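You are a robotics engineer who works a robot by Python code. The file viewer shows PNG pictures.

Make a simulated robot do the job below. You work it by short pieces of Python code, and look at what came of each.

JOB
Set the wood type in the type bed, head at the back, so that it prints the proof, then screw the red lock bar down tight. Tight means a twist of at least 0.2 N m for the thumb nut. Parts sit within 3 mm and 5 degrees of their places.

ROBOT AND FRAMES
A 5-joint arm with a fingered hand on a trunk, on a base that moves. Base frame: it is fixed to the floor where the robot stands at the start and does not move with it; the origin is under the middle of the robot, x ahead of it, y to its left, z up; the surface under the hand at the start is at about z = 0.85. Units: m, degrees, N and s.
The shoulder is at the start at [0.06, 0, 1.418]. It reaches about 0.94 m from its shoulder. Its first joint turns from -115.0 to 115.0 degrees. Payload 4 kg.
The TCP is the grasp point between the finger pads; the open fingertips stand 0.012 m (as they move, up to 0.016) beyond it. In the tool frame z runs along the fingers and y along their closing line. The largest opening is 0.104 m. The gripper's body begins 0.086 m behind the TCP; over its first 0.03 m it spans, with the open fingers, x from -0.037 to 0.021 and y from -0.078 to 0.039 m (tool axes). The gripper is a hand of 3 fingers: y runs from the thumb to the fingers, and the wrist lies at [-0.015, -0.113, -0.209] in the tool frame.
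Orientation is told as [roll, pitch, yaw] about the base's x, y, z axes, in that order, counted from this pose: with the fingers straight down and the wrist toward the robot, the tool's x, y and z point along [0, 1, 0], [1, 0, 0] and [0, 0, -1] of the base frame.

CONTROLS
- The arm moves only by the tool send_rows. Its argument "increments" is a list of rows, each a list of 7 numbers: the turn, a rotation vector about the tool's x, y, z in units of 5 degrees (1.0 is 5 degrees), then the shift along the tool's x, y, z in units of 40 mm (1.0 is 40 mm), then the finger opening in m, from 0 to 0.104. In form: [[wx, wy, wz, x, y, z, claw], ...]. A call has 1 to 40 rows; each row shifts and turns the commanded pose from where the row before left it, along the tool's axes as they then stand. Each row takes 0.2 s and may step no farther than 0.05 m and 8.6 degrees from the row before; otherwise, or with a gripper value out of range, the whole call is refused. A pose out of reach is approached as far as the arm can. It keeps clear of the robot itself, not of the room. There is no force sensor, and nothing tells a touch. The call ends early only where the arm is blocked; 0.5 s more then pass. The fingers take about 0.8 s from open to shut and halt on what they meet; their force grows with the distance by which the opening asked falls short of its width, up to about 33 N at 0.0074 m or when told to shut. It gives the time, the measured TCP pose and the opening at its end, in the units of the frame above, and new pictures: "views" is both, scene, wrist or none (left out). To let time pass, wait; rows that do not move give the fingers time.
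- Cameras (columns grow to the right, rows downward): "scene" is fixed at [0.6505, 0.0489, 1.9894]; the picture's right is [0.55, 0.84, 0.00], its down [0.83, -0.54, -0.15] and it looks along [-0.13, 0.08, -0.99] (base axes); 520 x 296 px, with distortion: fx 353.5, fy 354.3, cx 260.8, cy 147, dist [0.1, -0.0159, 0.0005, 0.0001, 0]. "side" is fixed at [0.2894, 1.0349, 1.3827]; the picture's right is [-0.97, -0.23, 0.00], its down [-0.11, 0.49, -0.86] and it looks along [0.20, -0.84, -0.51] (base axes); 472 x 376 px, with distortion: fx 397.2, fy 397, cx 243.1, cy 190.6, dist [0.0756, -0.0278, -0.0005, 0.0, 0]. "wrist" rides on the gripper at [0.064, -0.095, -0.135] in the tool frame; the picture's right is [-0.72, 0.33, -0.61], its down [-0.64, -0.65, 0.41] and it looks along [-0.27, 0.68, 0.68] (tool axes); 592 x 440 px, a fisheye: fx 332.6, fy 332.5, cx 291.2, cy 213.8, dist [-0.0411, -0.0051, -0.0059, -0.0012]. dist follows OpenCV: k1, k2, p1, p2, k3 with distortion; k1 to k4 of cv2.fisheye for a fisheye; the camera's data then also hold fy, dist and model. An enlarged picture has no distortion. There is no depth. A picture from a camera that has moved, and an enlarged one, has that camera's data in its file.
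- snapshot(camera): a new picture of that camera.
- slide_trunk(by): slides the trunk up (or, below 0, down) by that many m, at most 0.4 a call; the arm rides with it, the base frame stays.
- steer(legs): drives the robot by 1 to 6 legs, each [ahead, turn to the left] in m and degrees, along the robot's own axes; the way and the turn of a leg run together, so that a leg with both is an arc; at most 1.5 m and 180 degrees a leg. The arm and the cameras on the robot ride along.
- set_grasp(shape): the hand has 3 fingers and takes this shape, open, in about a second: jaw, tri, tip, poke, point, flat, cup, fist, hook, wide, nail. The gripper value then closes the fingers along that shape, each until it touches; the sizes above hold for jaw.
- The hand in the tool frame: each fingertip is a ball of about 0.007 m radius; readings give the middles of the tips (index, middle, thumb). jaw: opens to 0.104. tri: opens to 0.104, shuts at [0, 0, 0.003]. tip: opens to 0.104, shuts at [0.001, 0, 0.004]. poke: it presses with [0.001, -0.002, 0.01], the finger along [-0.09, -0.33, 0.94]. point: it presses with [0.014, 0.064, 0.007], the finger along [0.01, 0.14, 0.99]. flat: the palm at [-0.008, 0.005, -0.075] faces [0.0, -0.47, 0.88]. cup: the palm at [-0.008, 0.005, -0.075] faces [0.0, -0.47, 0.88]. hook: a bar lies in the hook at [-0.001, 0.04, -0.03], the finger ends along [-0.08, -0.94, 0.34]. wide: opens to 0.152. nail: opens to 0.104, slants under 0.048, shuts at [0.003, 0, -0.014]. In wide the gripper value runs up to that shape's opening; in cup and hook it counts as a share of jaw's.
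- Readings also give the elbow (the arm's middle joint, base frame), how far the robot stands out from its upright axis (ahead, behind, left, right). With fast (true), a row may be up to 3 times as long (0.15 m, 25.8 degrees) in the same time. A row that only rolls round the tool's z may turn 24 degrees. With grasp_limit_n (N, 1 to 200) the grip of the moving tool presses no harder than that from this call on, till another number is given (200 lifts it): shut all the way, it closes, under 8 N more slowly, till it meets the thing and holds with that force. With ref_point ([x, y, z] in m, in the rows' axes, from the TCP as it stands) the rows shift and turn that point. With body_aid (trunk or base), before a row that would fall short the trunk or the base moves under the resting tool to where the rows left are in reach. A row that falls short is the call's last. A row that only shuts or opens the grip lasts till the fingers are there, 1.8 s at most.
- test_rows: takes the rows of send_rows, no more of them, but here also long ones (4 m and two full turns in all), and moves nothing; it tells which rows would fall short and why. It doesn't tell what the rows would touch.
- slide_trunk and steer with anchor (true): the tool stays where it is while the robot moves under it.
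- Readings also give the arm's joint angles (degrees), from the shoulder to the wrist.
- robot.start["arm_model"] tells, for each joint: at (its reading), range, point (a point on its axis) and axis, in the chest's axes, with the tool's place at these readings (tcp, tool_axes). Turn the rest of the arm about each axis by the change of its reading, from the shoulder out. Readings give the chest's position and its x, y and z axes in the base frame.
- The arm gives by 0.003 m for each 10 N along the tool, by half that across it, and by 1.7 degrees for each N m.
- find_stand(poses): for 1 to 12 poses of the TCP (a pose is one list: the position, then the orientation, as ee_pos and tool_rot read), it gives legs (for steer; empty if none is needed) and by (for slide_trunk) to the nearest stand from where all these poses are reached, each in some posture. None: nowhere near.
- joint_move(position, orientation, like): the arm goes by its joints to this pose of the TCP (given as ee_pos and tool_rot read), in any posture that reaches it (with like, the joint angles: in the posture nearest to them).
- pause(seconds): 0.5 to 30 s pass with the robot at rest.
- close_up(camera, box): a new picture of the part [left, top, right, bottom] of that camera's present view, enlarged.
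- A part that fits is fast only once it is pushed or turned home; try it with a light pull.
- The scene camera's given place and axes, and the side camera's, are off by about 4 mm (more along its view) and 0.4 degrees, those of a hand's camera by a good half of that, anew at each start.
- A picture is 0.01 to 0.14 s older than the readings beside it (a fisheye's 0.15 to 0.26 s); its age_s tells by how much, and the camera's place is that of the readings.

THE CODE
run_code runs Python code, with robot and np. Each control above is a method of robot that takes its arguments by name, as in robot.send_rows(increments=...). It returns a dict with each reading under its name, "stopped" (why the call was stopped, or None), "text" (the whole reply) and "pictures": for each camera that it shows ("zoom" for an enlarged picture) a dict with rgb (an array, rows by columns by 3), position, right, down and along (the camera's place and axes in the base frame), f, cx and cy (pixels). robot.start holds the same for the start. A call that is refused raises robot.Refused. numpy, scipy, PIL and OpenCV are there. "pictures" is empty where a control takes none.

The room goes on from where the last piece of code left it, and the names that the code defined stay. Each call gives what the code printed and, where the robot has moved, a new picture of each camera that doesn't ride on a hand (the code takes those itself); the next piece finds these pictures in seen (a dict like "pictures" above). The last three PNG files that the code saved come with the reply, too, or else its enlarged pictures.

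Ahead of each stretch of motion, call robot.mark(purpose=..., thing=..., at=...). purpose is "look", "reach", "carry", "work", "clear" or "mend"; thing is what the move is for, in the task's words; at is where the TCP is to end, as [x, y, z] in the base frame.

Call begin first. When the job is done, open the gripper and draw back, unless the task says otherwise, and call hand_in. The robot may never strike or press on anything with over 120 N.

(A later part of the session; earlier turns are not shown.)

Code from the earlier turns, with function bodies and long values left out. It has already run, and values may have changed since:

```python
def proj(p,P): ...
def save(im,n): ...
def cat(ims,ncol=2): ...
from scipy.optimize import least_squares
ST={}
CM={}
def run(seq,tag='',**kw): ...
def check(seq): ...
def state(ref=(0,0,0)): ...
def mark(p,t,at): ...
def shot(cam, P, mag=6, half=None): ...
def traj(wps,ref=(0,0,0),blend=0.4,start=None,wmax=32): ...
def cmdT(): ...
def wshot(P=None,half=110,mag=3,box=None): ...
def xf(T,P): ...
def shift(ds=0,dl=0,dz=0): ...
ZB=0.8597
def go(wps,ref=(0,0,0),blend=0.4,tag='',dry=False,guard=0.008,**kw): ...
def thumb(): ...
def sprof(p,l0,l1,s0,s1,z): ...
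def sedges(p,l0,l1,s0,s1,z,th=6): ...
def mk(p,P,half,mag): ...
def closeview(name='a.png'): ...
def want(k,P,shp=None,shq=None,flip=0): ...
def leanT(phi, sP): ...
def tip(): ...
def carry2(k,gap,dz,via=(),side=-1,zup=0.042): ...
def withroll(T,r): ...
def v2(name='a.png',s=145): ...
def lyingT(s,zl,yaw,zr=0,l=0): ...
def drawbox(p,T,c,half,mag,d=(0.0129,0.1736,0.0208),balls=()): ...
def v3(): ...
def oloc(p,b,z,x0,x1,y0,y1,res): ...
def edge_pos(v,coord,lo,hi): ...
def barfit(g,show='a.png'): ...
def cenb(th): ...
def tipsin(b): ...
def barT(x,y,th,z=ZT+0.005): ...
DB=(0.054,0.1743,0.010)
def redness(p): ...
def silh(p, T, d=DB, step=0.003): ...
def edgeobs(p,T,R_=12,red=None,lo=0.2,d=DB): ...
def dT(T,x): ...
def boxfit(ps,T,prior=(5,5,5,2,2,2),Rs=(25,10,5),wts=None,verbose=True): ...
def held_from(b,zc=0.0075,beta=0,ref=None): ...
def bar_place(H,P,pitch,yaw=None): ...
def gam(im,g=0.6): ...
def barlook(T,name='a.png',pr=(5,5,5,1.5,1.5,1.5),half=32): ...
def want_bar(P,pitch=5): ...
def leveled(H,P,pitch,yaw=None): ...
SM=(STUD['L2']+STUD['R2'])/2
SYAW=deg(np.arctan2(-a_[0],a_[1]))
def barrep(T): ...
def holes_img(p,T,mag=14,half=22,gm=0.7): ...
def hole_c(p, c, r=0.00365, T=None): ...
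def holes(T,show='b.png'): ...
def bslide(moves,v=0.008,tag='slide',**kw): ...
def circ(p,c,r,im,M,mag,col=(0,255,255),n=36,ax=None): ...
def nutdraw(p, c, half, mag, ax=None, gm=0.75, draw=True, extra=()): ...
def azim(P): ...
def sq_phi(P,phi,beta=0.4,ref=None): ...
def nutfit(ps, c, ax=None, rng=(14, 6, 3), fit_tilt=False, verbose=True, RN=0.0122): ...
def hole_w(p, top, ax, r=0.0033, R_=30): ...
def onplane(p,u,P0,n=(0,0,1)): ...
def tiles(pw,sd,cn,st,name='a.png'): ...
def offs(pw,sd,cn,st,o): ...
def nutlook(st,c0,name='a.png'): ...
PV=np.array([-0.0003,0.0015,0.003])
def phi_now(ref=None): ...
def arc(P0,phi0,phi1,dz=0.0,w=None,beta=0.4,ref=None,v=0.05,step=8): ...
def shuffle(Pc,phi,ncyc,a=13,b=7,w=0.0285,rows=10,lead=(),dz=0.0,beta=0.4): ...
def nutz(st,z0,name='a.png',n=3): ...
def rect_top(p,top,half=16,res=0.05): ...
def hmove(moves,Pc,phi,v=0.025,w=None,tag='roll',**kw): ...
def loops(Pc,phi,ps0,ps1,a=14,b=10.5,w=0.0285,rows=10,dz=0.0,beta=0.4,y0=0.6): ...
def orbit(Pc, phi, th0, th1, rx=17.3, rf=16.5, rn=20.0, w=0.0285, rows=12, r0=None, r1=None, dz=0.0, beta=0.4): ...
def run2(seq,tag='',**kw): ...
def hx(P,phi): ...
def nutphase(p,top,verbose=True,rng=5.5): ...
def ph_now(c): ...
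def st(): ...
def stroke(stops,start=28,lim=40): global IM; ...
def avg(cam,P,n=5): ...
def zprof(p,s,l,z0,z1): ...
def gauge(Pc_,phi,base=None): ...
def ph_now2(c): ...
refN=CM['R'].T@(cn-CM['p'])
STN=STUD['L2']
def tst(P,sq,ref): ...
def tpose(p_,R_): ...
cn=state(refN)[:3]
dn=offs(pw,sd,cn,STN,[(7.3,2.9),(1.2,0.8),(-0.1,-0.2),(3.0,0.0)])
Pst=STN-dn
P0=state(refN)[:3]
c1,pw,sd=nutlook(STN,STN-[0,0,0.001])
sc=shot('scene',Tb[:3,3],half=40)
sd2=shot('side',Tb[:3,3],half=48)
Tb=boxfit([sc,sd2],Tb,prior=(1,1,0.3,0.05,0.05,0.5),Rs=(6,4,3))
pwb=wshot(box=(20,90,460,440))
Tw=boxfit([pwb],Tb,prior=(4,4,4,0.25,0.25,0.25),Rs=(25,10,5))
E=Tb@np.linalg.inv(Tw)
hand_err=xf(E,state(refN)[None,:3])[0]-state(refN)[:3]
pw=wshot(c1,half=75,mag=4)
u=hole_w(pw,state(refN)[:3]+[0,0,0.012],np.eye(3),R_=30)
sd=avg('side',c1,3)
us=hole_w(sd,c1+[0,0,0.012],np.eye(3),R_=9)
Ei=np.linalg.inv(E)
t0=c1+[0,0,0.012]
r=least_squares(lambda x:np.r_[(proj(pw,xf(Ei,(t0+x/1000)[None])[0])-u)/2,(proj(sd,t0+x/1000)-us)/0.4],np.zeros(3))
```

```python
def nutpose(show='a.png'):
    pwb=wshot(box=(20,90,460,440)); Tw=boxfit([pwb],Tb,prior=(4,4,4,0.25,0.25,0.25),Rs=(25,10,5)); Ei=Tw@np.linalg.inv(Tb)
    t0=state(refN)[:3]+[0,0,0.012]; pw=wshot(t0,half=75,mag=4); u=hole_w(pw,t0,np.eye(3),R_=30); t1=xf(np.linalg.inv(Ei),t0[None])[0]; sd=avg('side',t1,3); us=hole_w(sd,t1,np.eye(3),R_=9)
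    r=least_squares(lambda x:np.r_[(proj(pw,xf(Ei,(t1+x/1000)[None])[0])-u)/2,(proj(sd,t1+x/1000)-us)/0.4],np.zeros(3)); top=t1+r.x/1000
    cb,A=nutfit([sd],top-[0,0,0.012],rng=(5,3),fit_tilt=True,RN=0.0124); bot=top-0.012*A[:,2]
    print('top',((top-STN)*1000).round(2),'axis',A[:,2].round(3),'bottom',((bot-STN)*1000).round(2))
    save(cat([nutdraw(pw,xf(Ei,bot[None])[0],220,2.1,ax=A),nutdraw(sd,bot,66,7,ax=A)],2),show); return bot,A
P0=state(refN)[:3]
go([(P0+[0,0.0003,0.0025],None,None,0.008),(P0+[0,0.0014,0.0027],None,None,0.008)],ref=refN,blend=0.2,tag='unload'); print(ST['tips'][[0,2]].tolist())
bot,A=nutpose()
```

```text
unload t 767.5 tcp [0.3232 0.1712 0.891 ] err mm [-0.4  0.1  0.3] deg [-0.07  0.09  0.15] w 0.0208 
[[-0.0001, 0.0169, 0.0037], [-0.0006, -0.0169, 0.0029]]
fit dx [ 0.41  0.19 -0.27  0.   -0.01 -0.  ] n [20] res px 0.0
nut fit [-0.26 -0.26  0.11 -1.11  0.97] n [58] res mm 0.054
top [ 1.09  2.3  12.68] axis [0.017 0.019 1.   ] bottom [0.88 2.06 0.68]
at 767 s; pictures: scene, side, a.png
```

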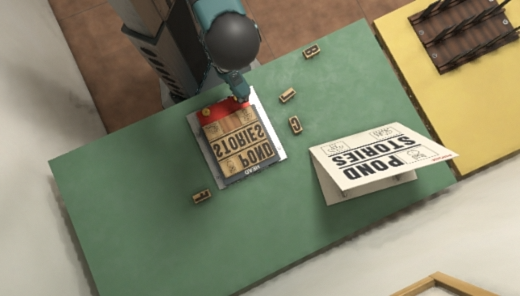

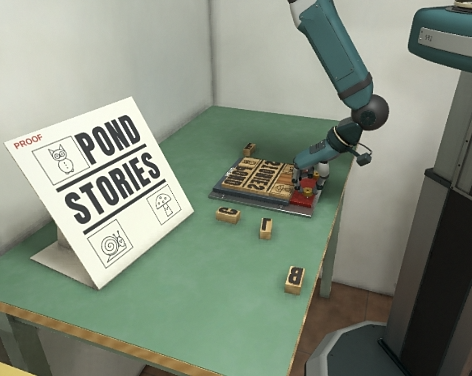

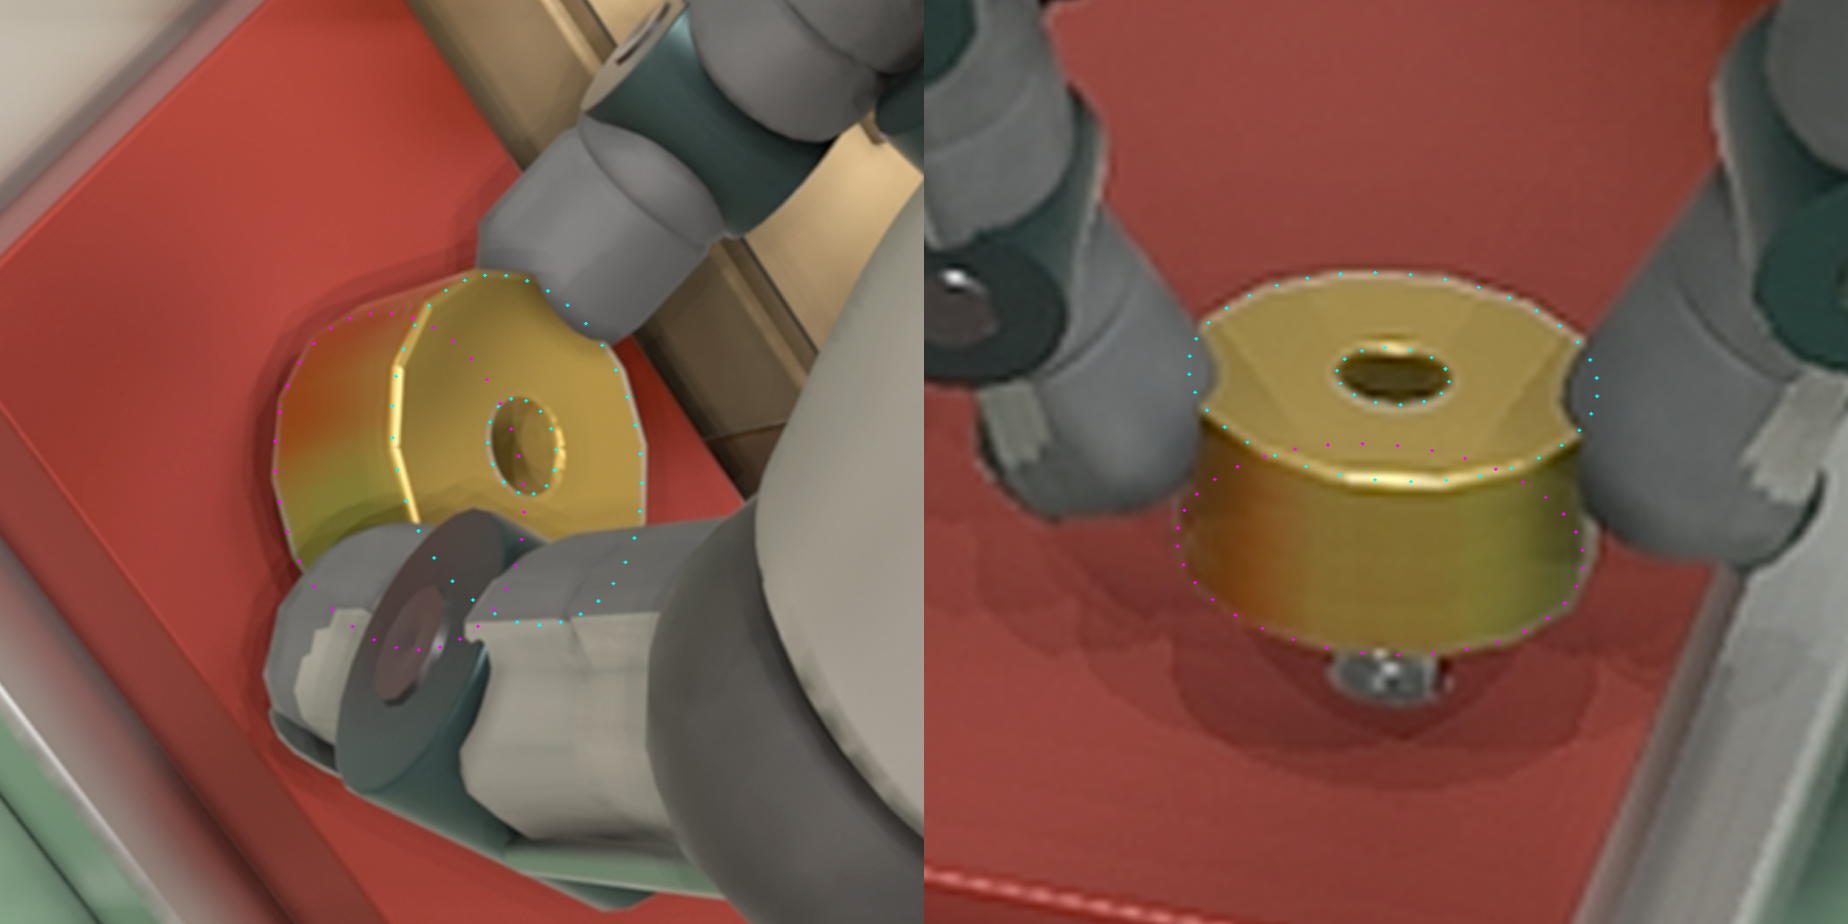

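```python
P0=state(refN)[:3]
go([(P0+[-0.0009,-0.0019,0.0],None,None,0.008)],ref=refN,blend=0.2,tag='centre')
bot,A=nutpose()
```

```text
centre t 768.1 tcp [0.3226 0.1687 0.8898] err mm [-0.1 -0.5 -0.9] deg [0.03 0.1  0.06] w 0.0212 
fit dx [ 1.73 -7.56 -4.16 -0.11 -0.03  0.05] n [21] res px 0.25
nut fit [-0.39 -0.79 -0.26 -0.64  1.67] n [53] res mm 0.066
top [-0.27  8.11 16.73] axis [0.029 0.011 1.   ] bottom [-0.62  7.97  4.73]
at 768 s; pictures: scene, side, a.png
```

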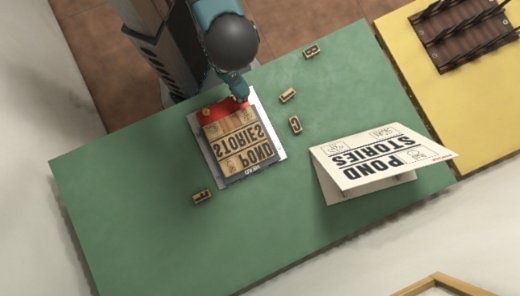

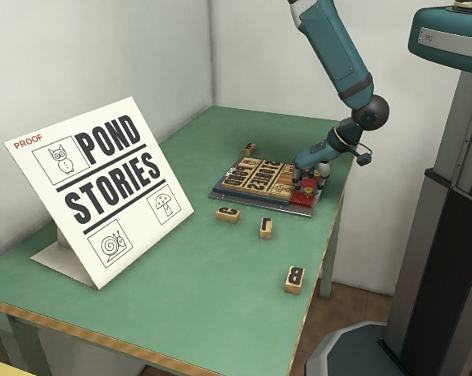

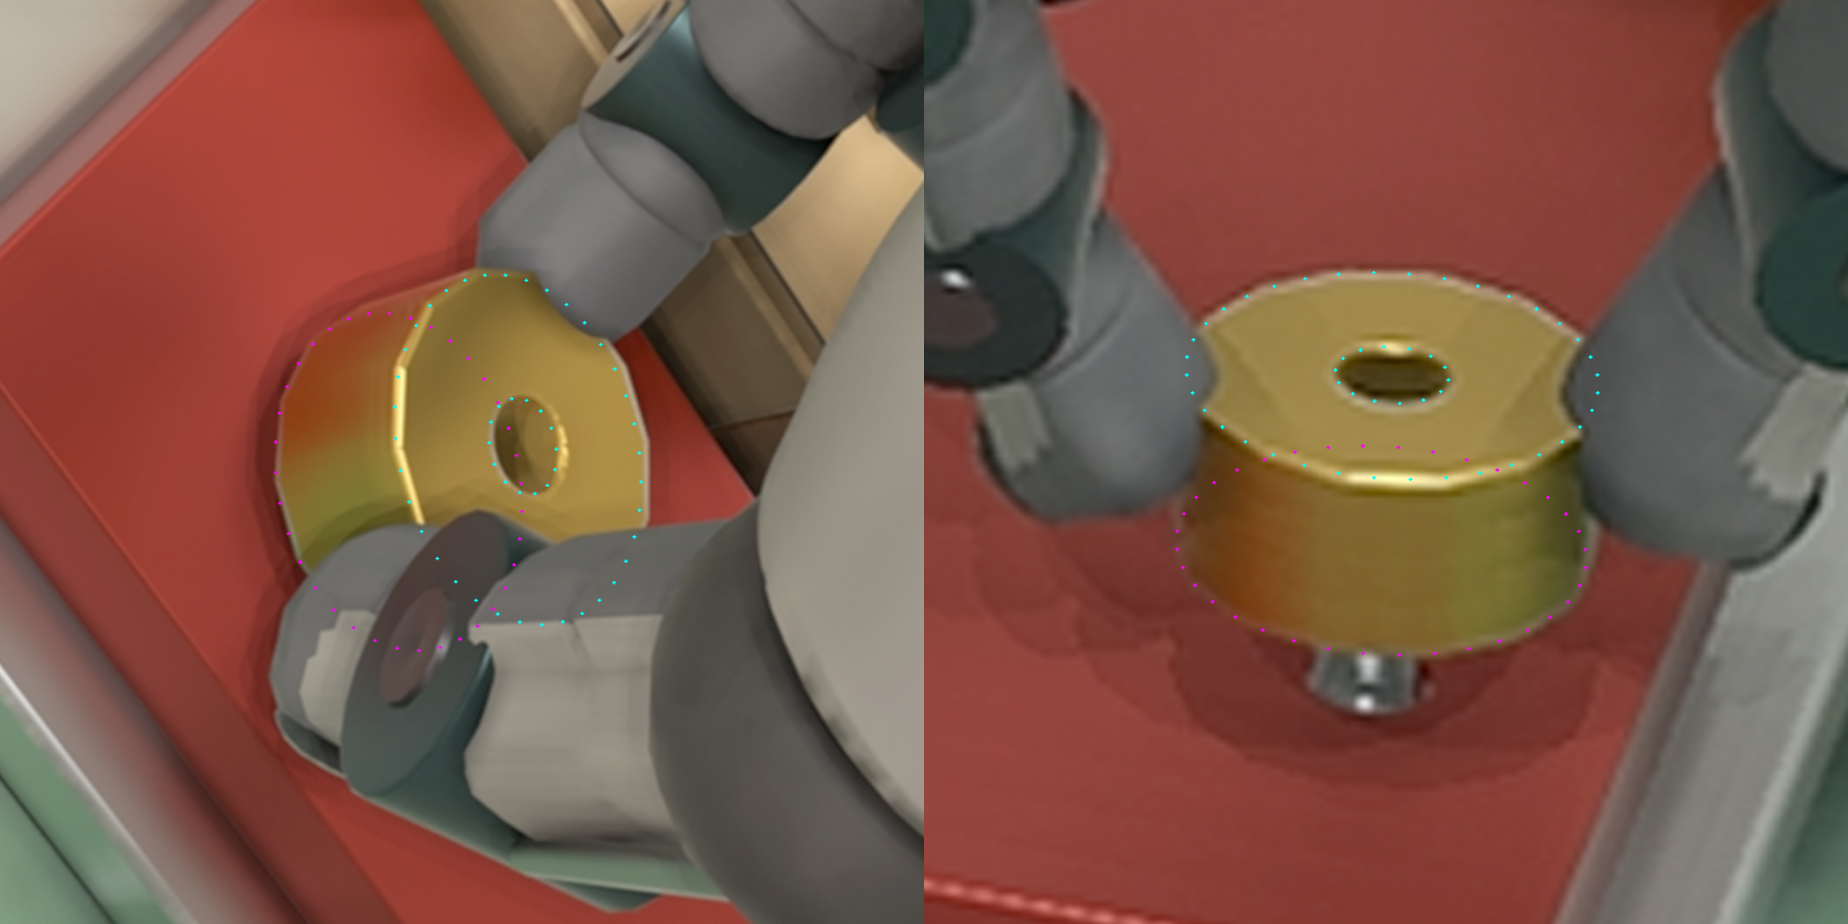

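```python
P0=state(refN)[:3]; print((P0-STN)*1000)
go([(P0+[0,-0.0003,-0.0032],None,None,0.008)],ref=refN,blend=0.2,tag='set nut'); print(ST['tips'][[0,2]].tolist())
c1,pw,sd=nutlook(STN,STN-[0,0,0.002])
```

```text
[ 1.3216653   0.42123761 -0.53243243]
set nut t 769.1 tcp [0.3229 0.1694 0.889 ] err mm [0.2 0.5 1.5] deg [0.03 0.1  0.02] w 0.0214 
[[-0.0001, 0.0169, 0.0037], [-0.0006, -0.0169, 0.0029]]
side view: x off -0.37 nut bottom below stud top 1.47 over bar 7.13
at 769 s; pictures: scene, side, a.png
```

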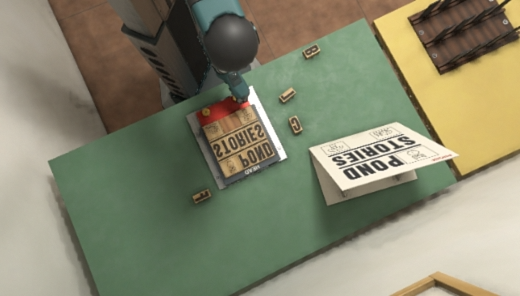

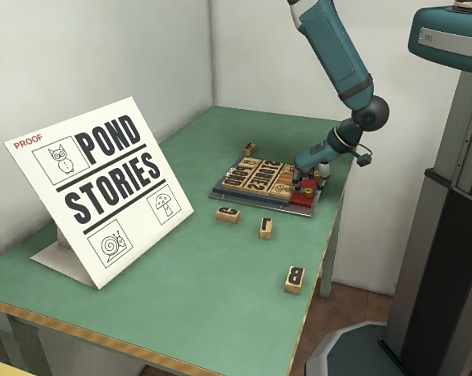

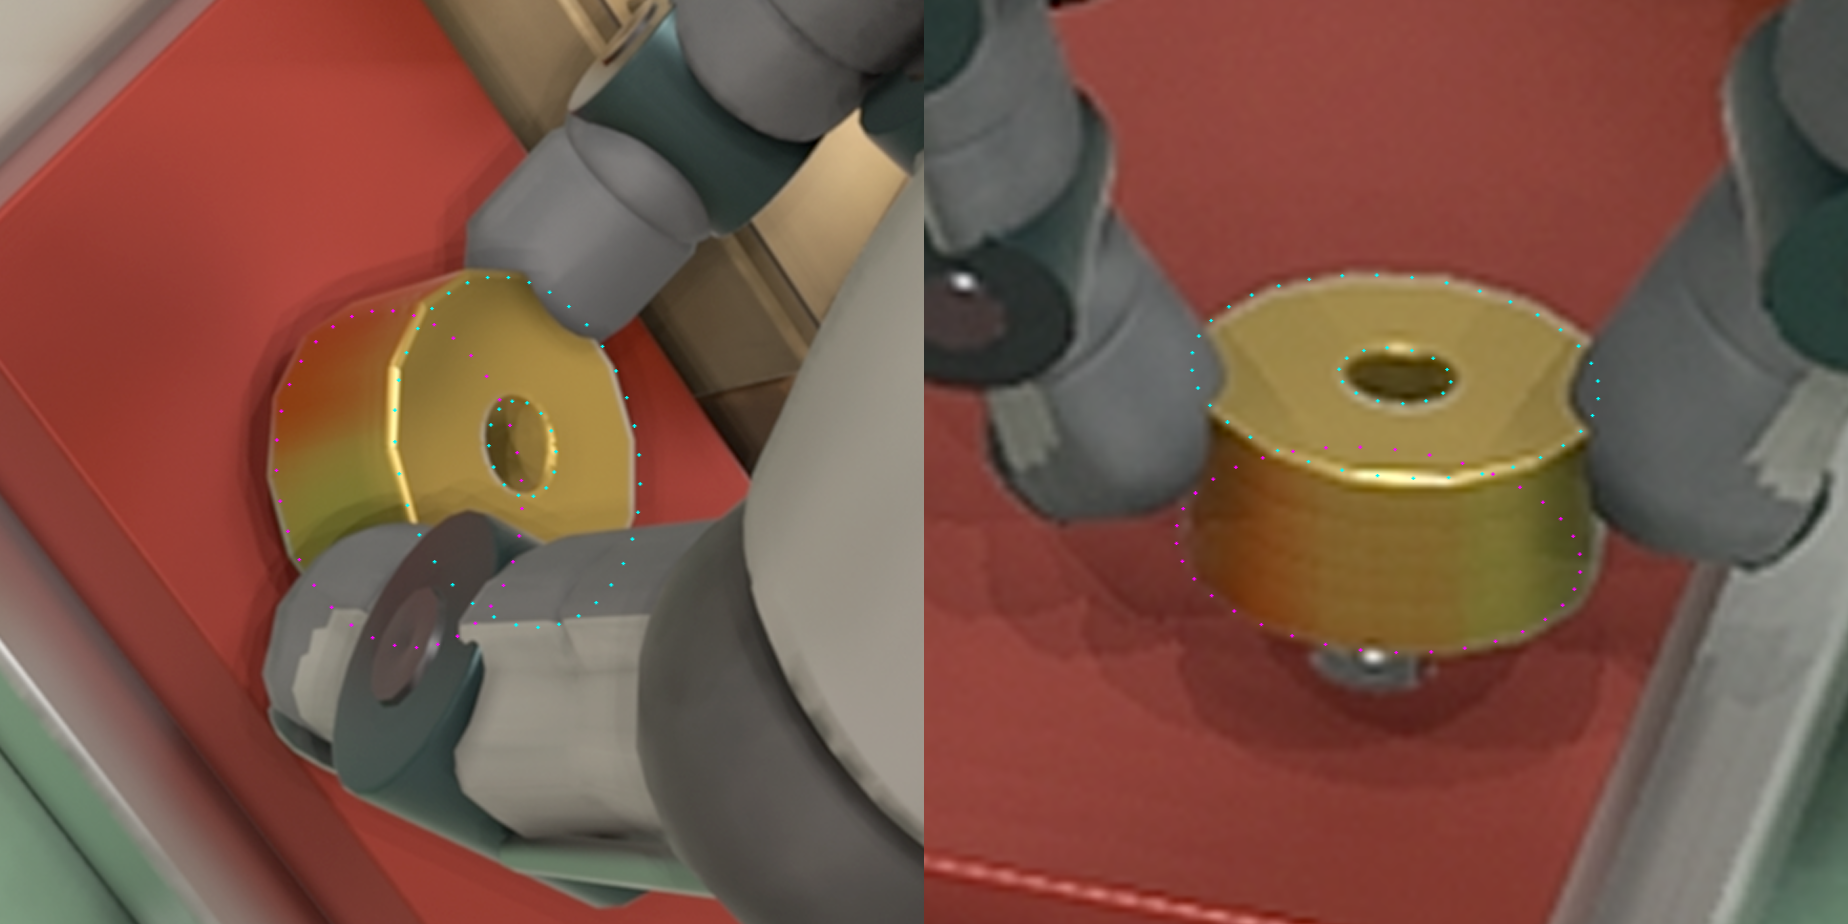

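```python
P0=state(PV)[:3]; mark('work','thumb nut',P0); print((P0-STN)*1000)
go(arc(P0,phi_now(),-10,dz=-0.0032),ref=PV,blend=0.3,tag='start thread',grasp_limit_n=4); print(ST['tips'][[0,2]].tolist())
c1,pw,sd=nutlook(STN,c1-[0,0,0.002])
```

```text
[1.22431429 0.56221558 6.28737346]
start thread t 770.5 tcp [0.3239 0.169  0.8846] err mm [1.  0.3 0.2] deg [-0.03 -0.09  0.1 ] w 0.0187 
[[-0.0001, 0.0169, 0.0037], [-0.0015, -0.0176, 0.0039]]
side view: x off -0.04 nut bottom below stud top 4.96 over bar 3.64
at 770 s; pictures: scene, side, a.png
```

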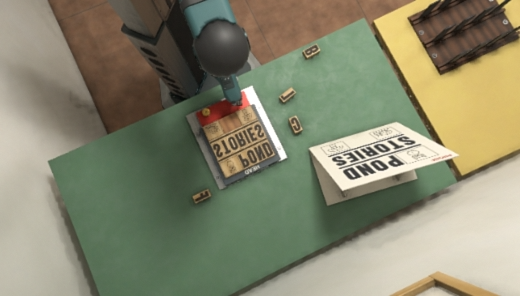

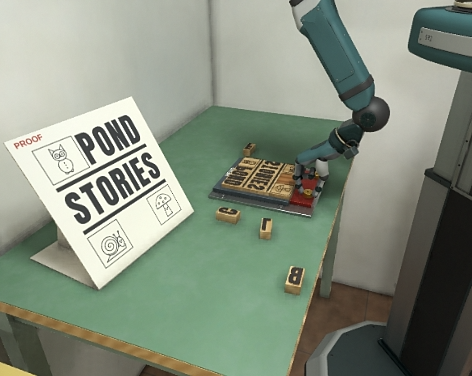

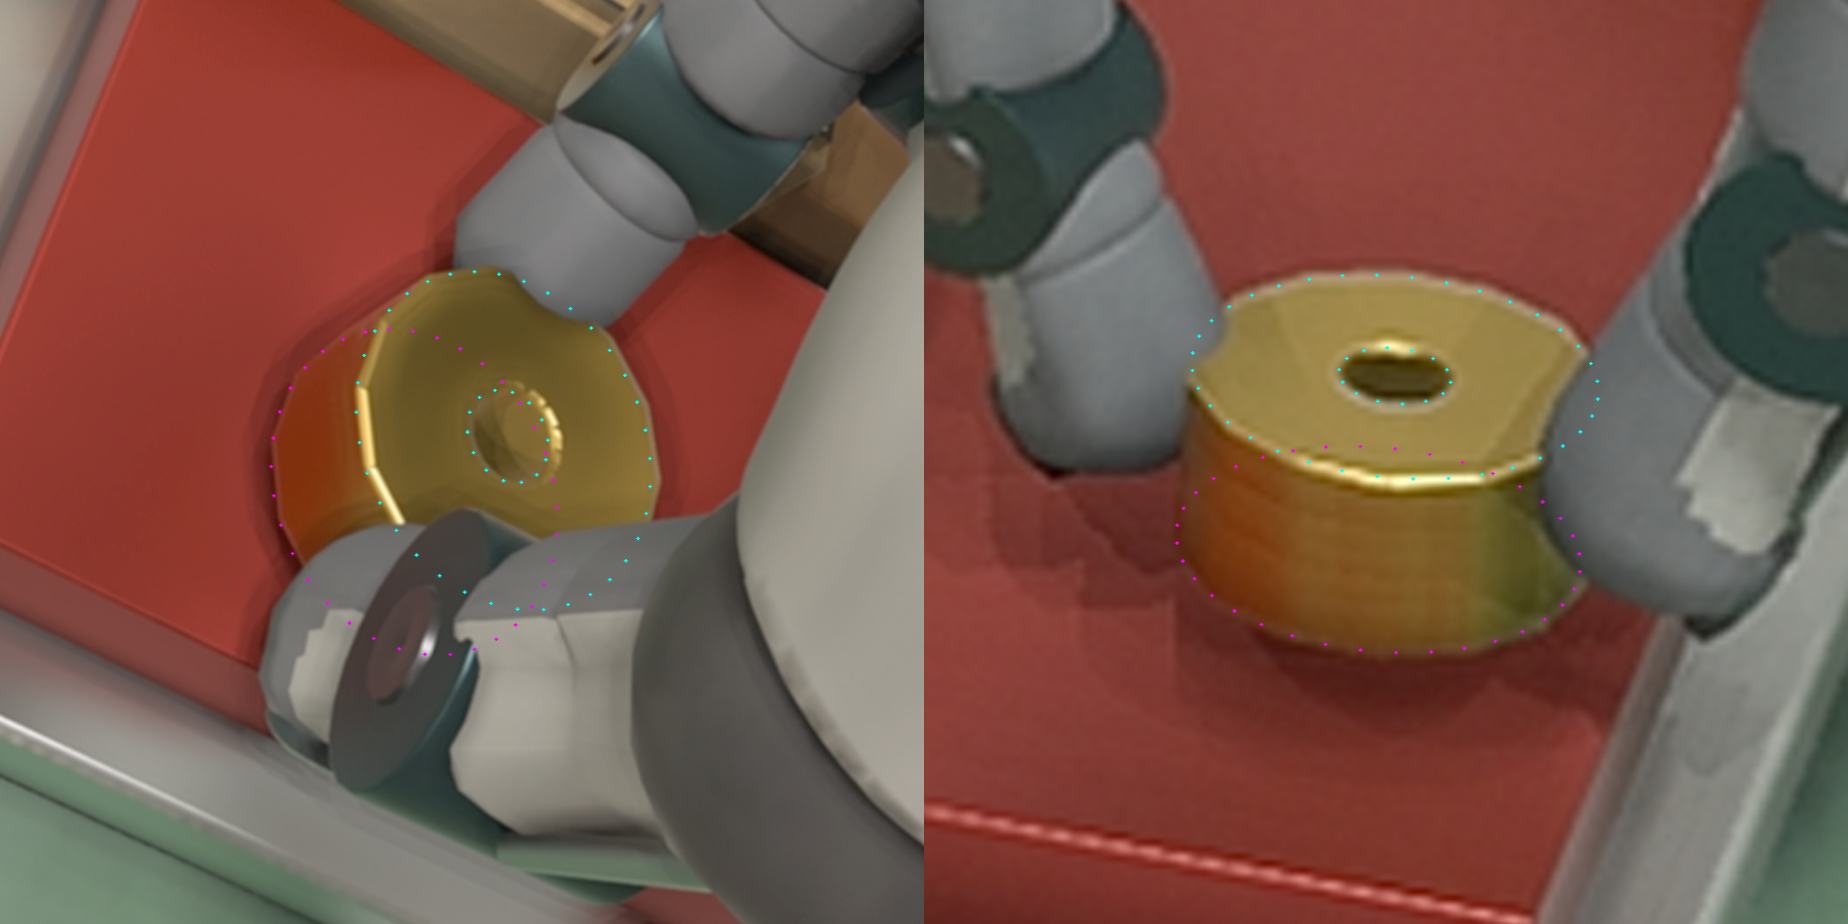

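```python
P0=state(PV)[:3]
go(arc(P0,phi_now(),-26,dz=-0.0015),ref=PV,blend=0.3,tag='turn')
P0=state(PV)[:3]; Pc=np.r_[STN[:2]+[0.0009,0.0003],ZB+0.0204]
lead=traj(arc(Pc,-26,2,w=0.034)[:-1]+[(Pc,sq_phi(Pc,2,0.4,PV),0.0285,0.05)],PV,0.3)
seq=[(CM['p'],CM['R'],0.034)]*2+lead; check(seq); run(seq,'swing back',grasp_limit_n=8); print(ST['tips'][[0,2]].tolist())
c1,pw,sd=nutz(STN,c1[2],'b.png'); r_=ph_now(c1); ex,ey=hx(Pc,2); d=r_[1]-state(PV)[:3]; print('nut top from pivot (left,fwd,up)',np.round([d@ex*1000,d@ey*1000,d[2]*1000],1))
```

```text
turn t 771.7 tcp [0.3234 0.1692 0.8843] err mm [0.7 0.6 1.4] deg [-0.08 -0.07  0.2 ] w 0.0188 
swing back t 774.8 tcp [0.3226 0.1684 0.8839] err mm [ 0.1 -0.1  0.8] deg [ 0.14 -0.11 -0.24] w 0.028 
[[0.001, 0.0167, 0.0033], [0.0003, -0.018, 0.0022]]
x off -0.09 nut over bar 3.6
phase 2.9 R 12.6 c [ 0.78 -0.08] score 0.55
nut top from pivot (left,fwd,up) [-0.4 -0.1  5.2]
at 775 s; pictures: scene, side, b.png
```

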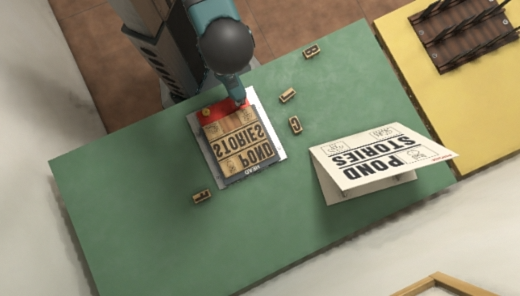

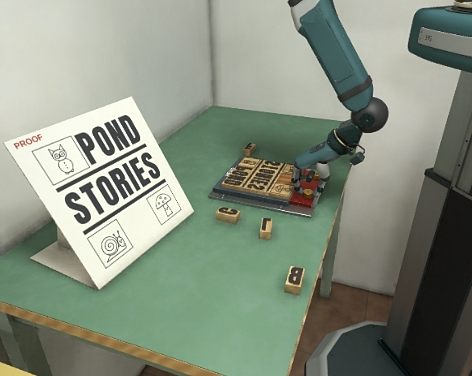

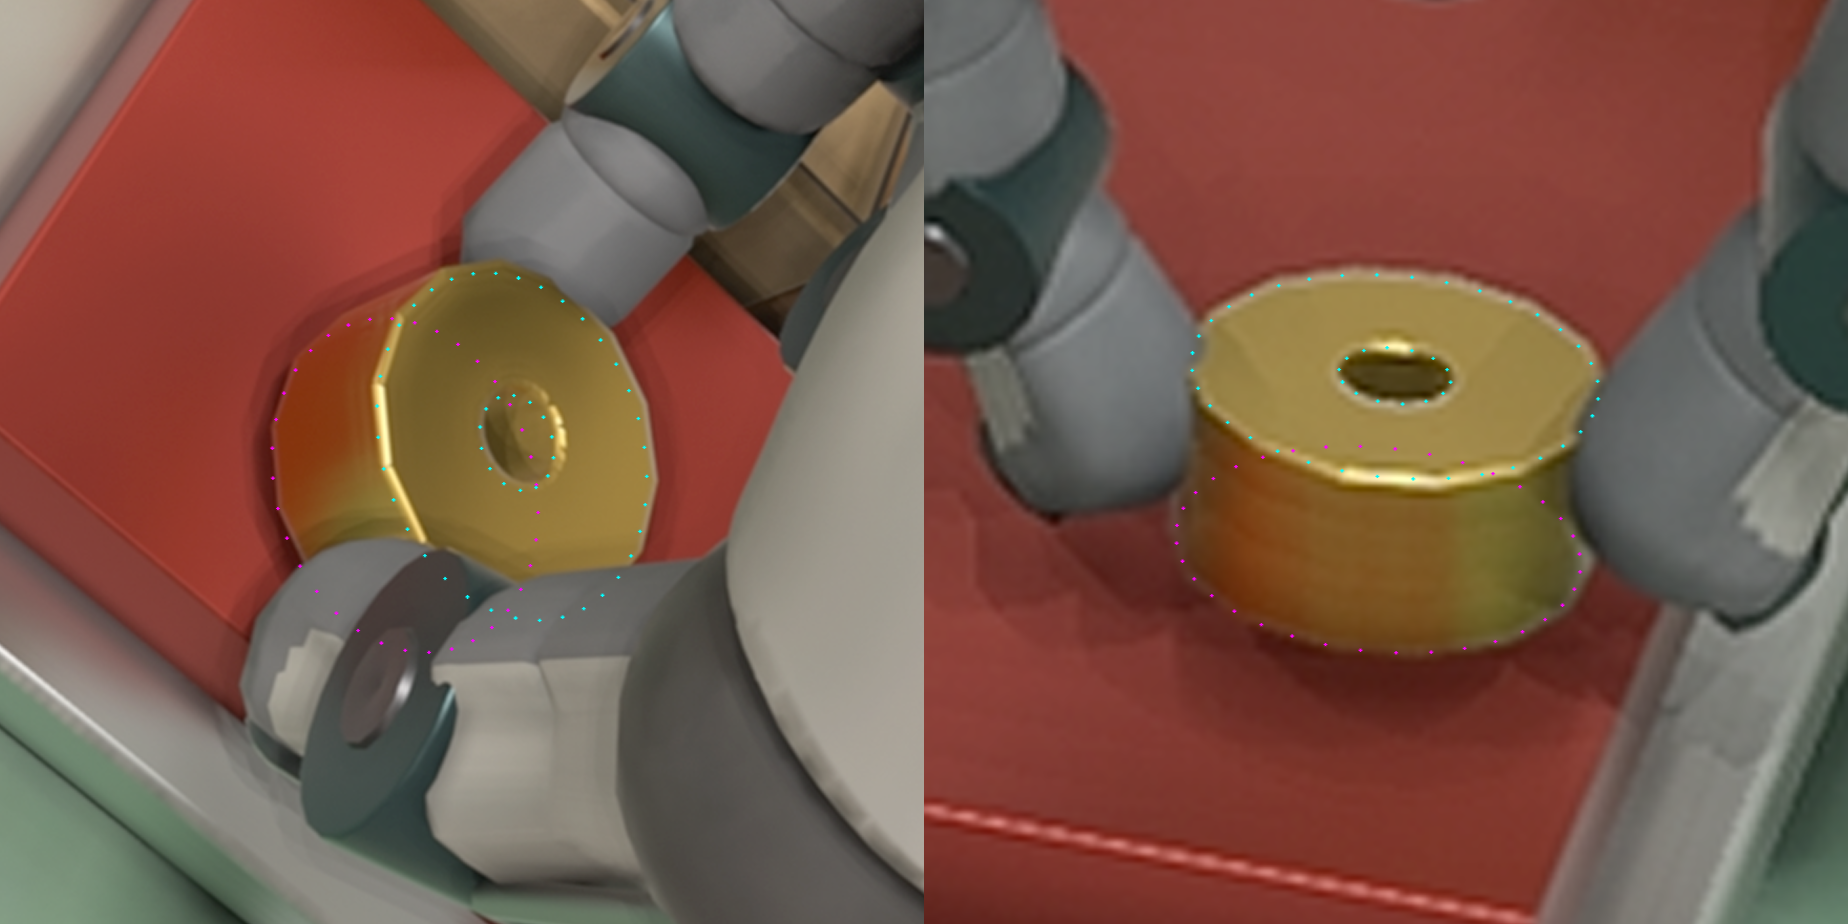

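```python
IXO=np.array([0,0.0254,0.004]); W_=0.036
seq=[(CM['p'],CM['R'],W_)]*3+orbit(Pc,2,-30,3*360+15-15,rx=16.4,rf=15.3,rn=18.9,w=W_,r0=1.2,dz=-0.0005)[:37]
check(seq); print(len(seq))
ok=run2(seq,'spin'); print(ST['tips'][[0,2]].tolist())
c1,pw,sd=nutz(STN,c1[2]-0.0016)
```

```text
40
spin t 783.6 tcp [0.3133 0.1686 0.8831] err mm [-0.6 -0.5  0.3] deg [ 0.18  0.08 -0.24] w 0.0395 
[[-0.0002, 0.0275, 0.0037], [-0.0003, -0.0261, 0.0029]]
x off -0.16 nut over bar 2.6
at 784 s; pictures: scene, side, a.png
```

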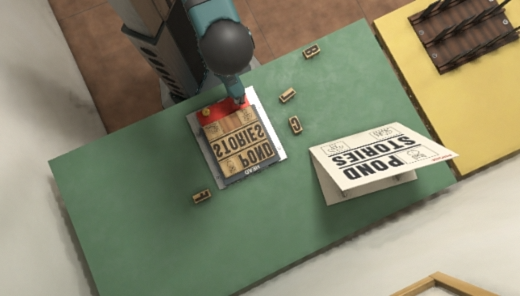

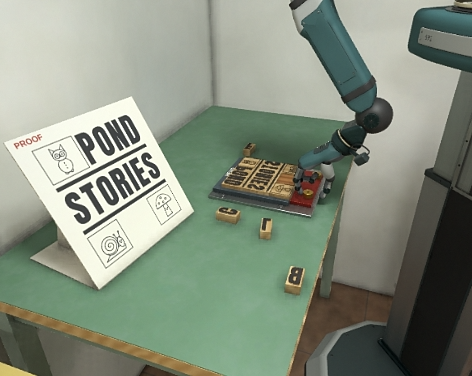

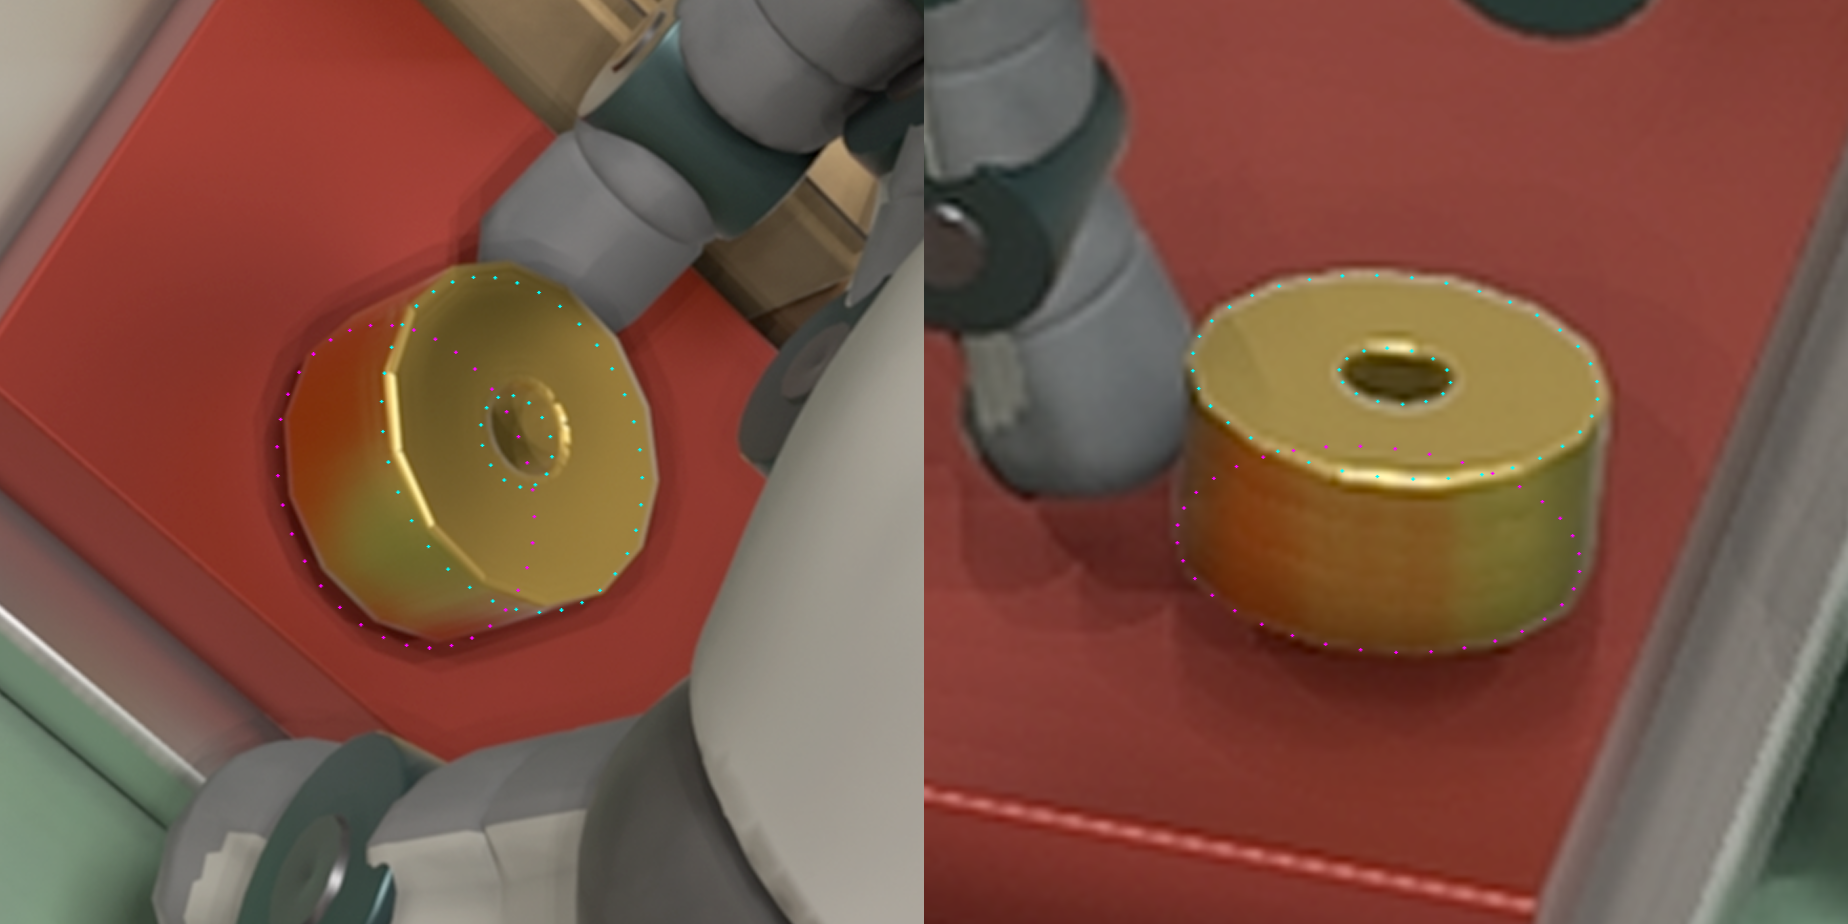

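```python
Pc=Pc+[0,0,-0.0005]
seq=orbit(Pc,2,0,3*360,rx=16.3,rf=11.5,rn=16.8,w=W_,dz=-0.0003); check(seq)
ok=run2(seq,'spin'); print(ST['tips'][[0,2]].tolist())
c1,pw,sd=nutz(STN,c1[2]-0.0016)
```

```text
spin t 791.3 tcp [0.3111 0.1712 0.8846] err mm [1.  1.7 2.1] deg [ 0.3  -0.13  0.26] w 0.0396 
[[0.0009, 0.0285, 0.0042], [-0.0003, -0.0261, 0.0029]]
x off -0.02 nut over bar 0.77
at 792 s; pictures: scene, side, a.png
```

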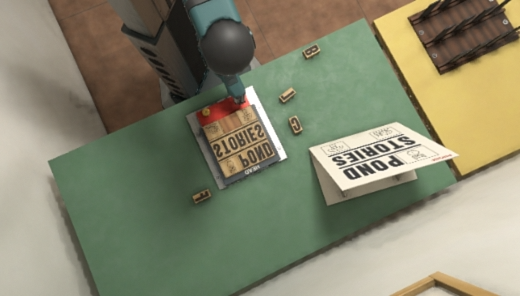

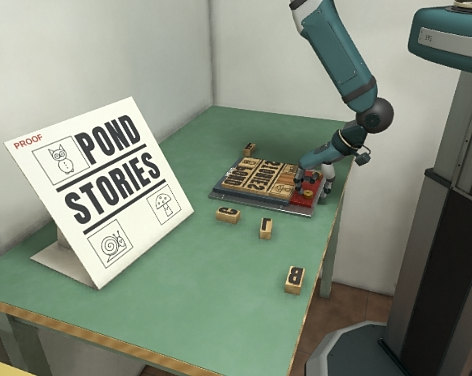

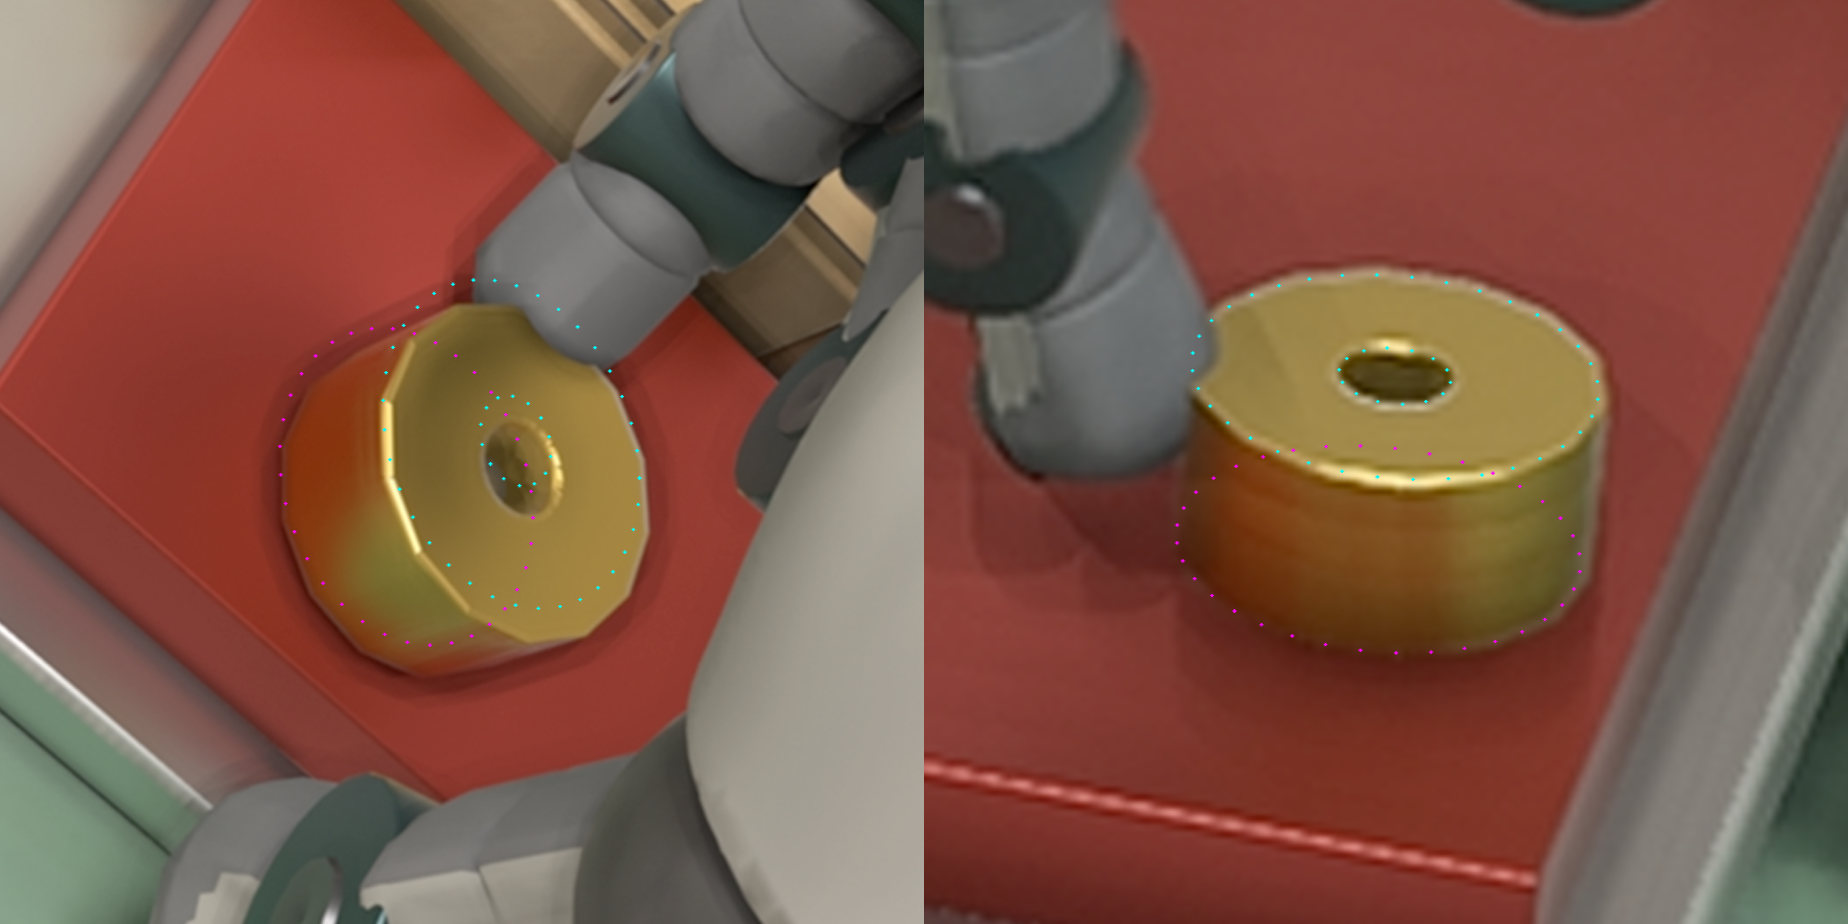

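```python
mark('work','left thumb nut',Pc)
seq=orbit(Pc,2,0,360,rx=16.3,rf=11.5,rn=16.8,w=W_)
ok=run2(seq,'spin'); print(ok)
c1,pw,sd=nutz(STN,c1[2]-0.0006)
r=ph_now2(c1)
```

```text
spin t 794.7 tcp [0.3119 0.1693 0.8825] err mm [ 1.8 -0.2 -0.3] deg [-0.07  0.21  0.16] w 0.0405 
True
x off -0.09 nut over bar 0.13
phase 1.1 R 12.61 c [ 2.07 -2.34] score 0.72
at 795 s; pictures: scene, side, a.png
```

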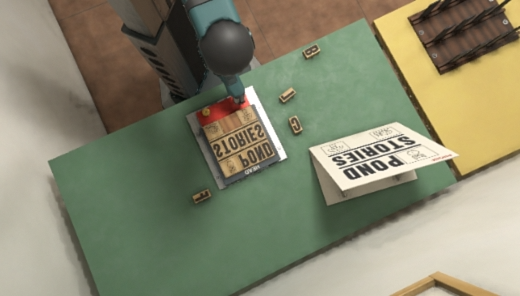

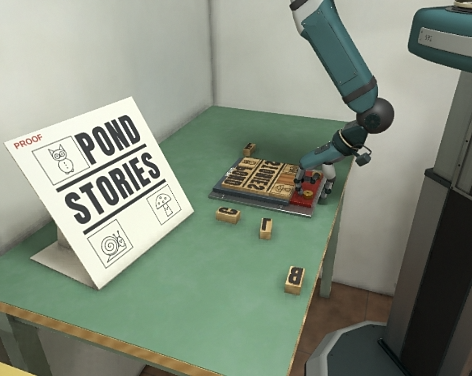

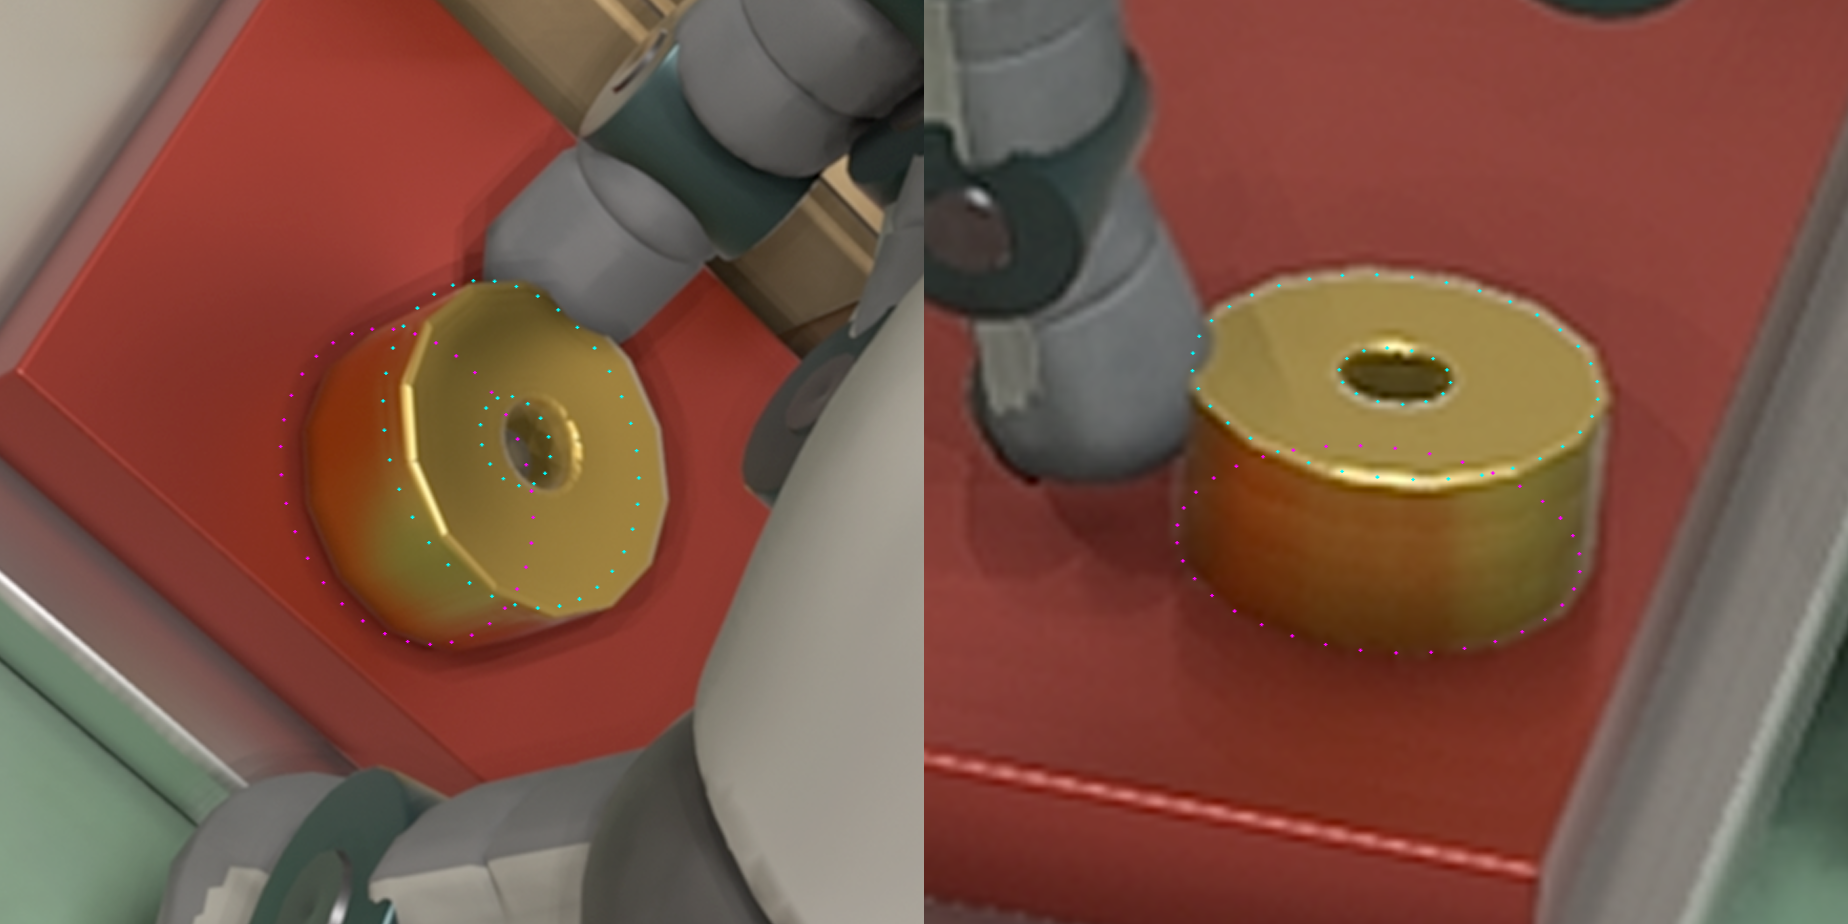

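```python
seq=orbit(Pc,2,0,180,rx=16.3,rf=11.5,rn=16.8,w=W_)
ok=run2(seq,'spin'); print(ok, (ST['tips']*1000).round(1))
c1,pw,sd=nutz(STN,c1[2]-0.0003)
r=ph_now2(c1)
```

```text
spin t 796.4 tcp [0.2809 0.1724 0.8839] err mm [-1.1  0.1  1.1] deg [ 0.05 -0.01 -0.04] w 0.0361 
True [[  0.4  21.5   3.1]
 [ -9.8  -3.5 -47.5]
 [ -0.3 -26.1   2.9]]
x off 0.04 nut over bar -0.18
phase 0.0 R 12.4 c [-1.15  0.96] score 0.33
at 796 s; pictures: scene, side, a.png
```

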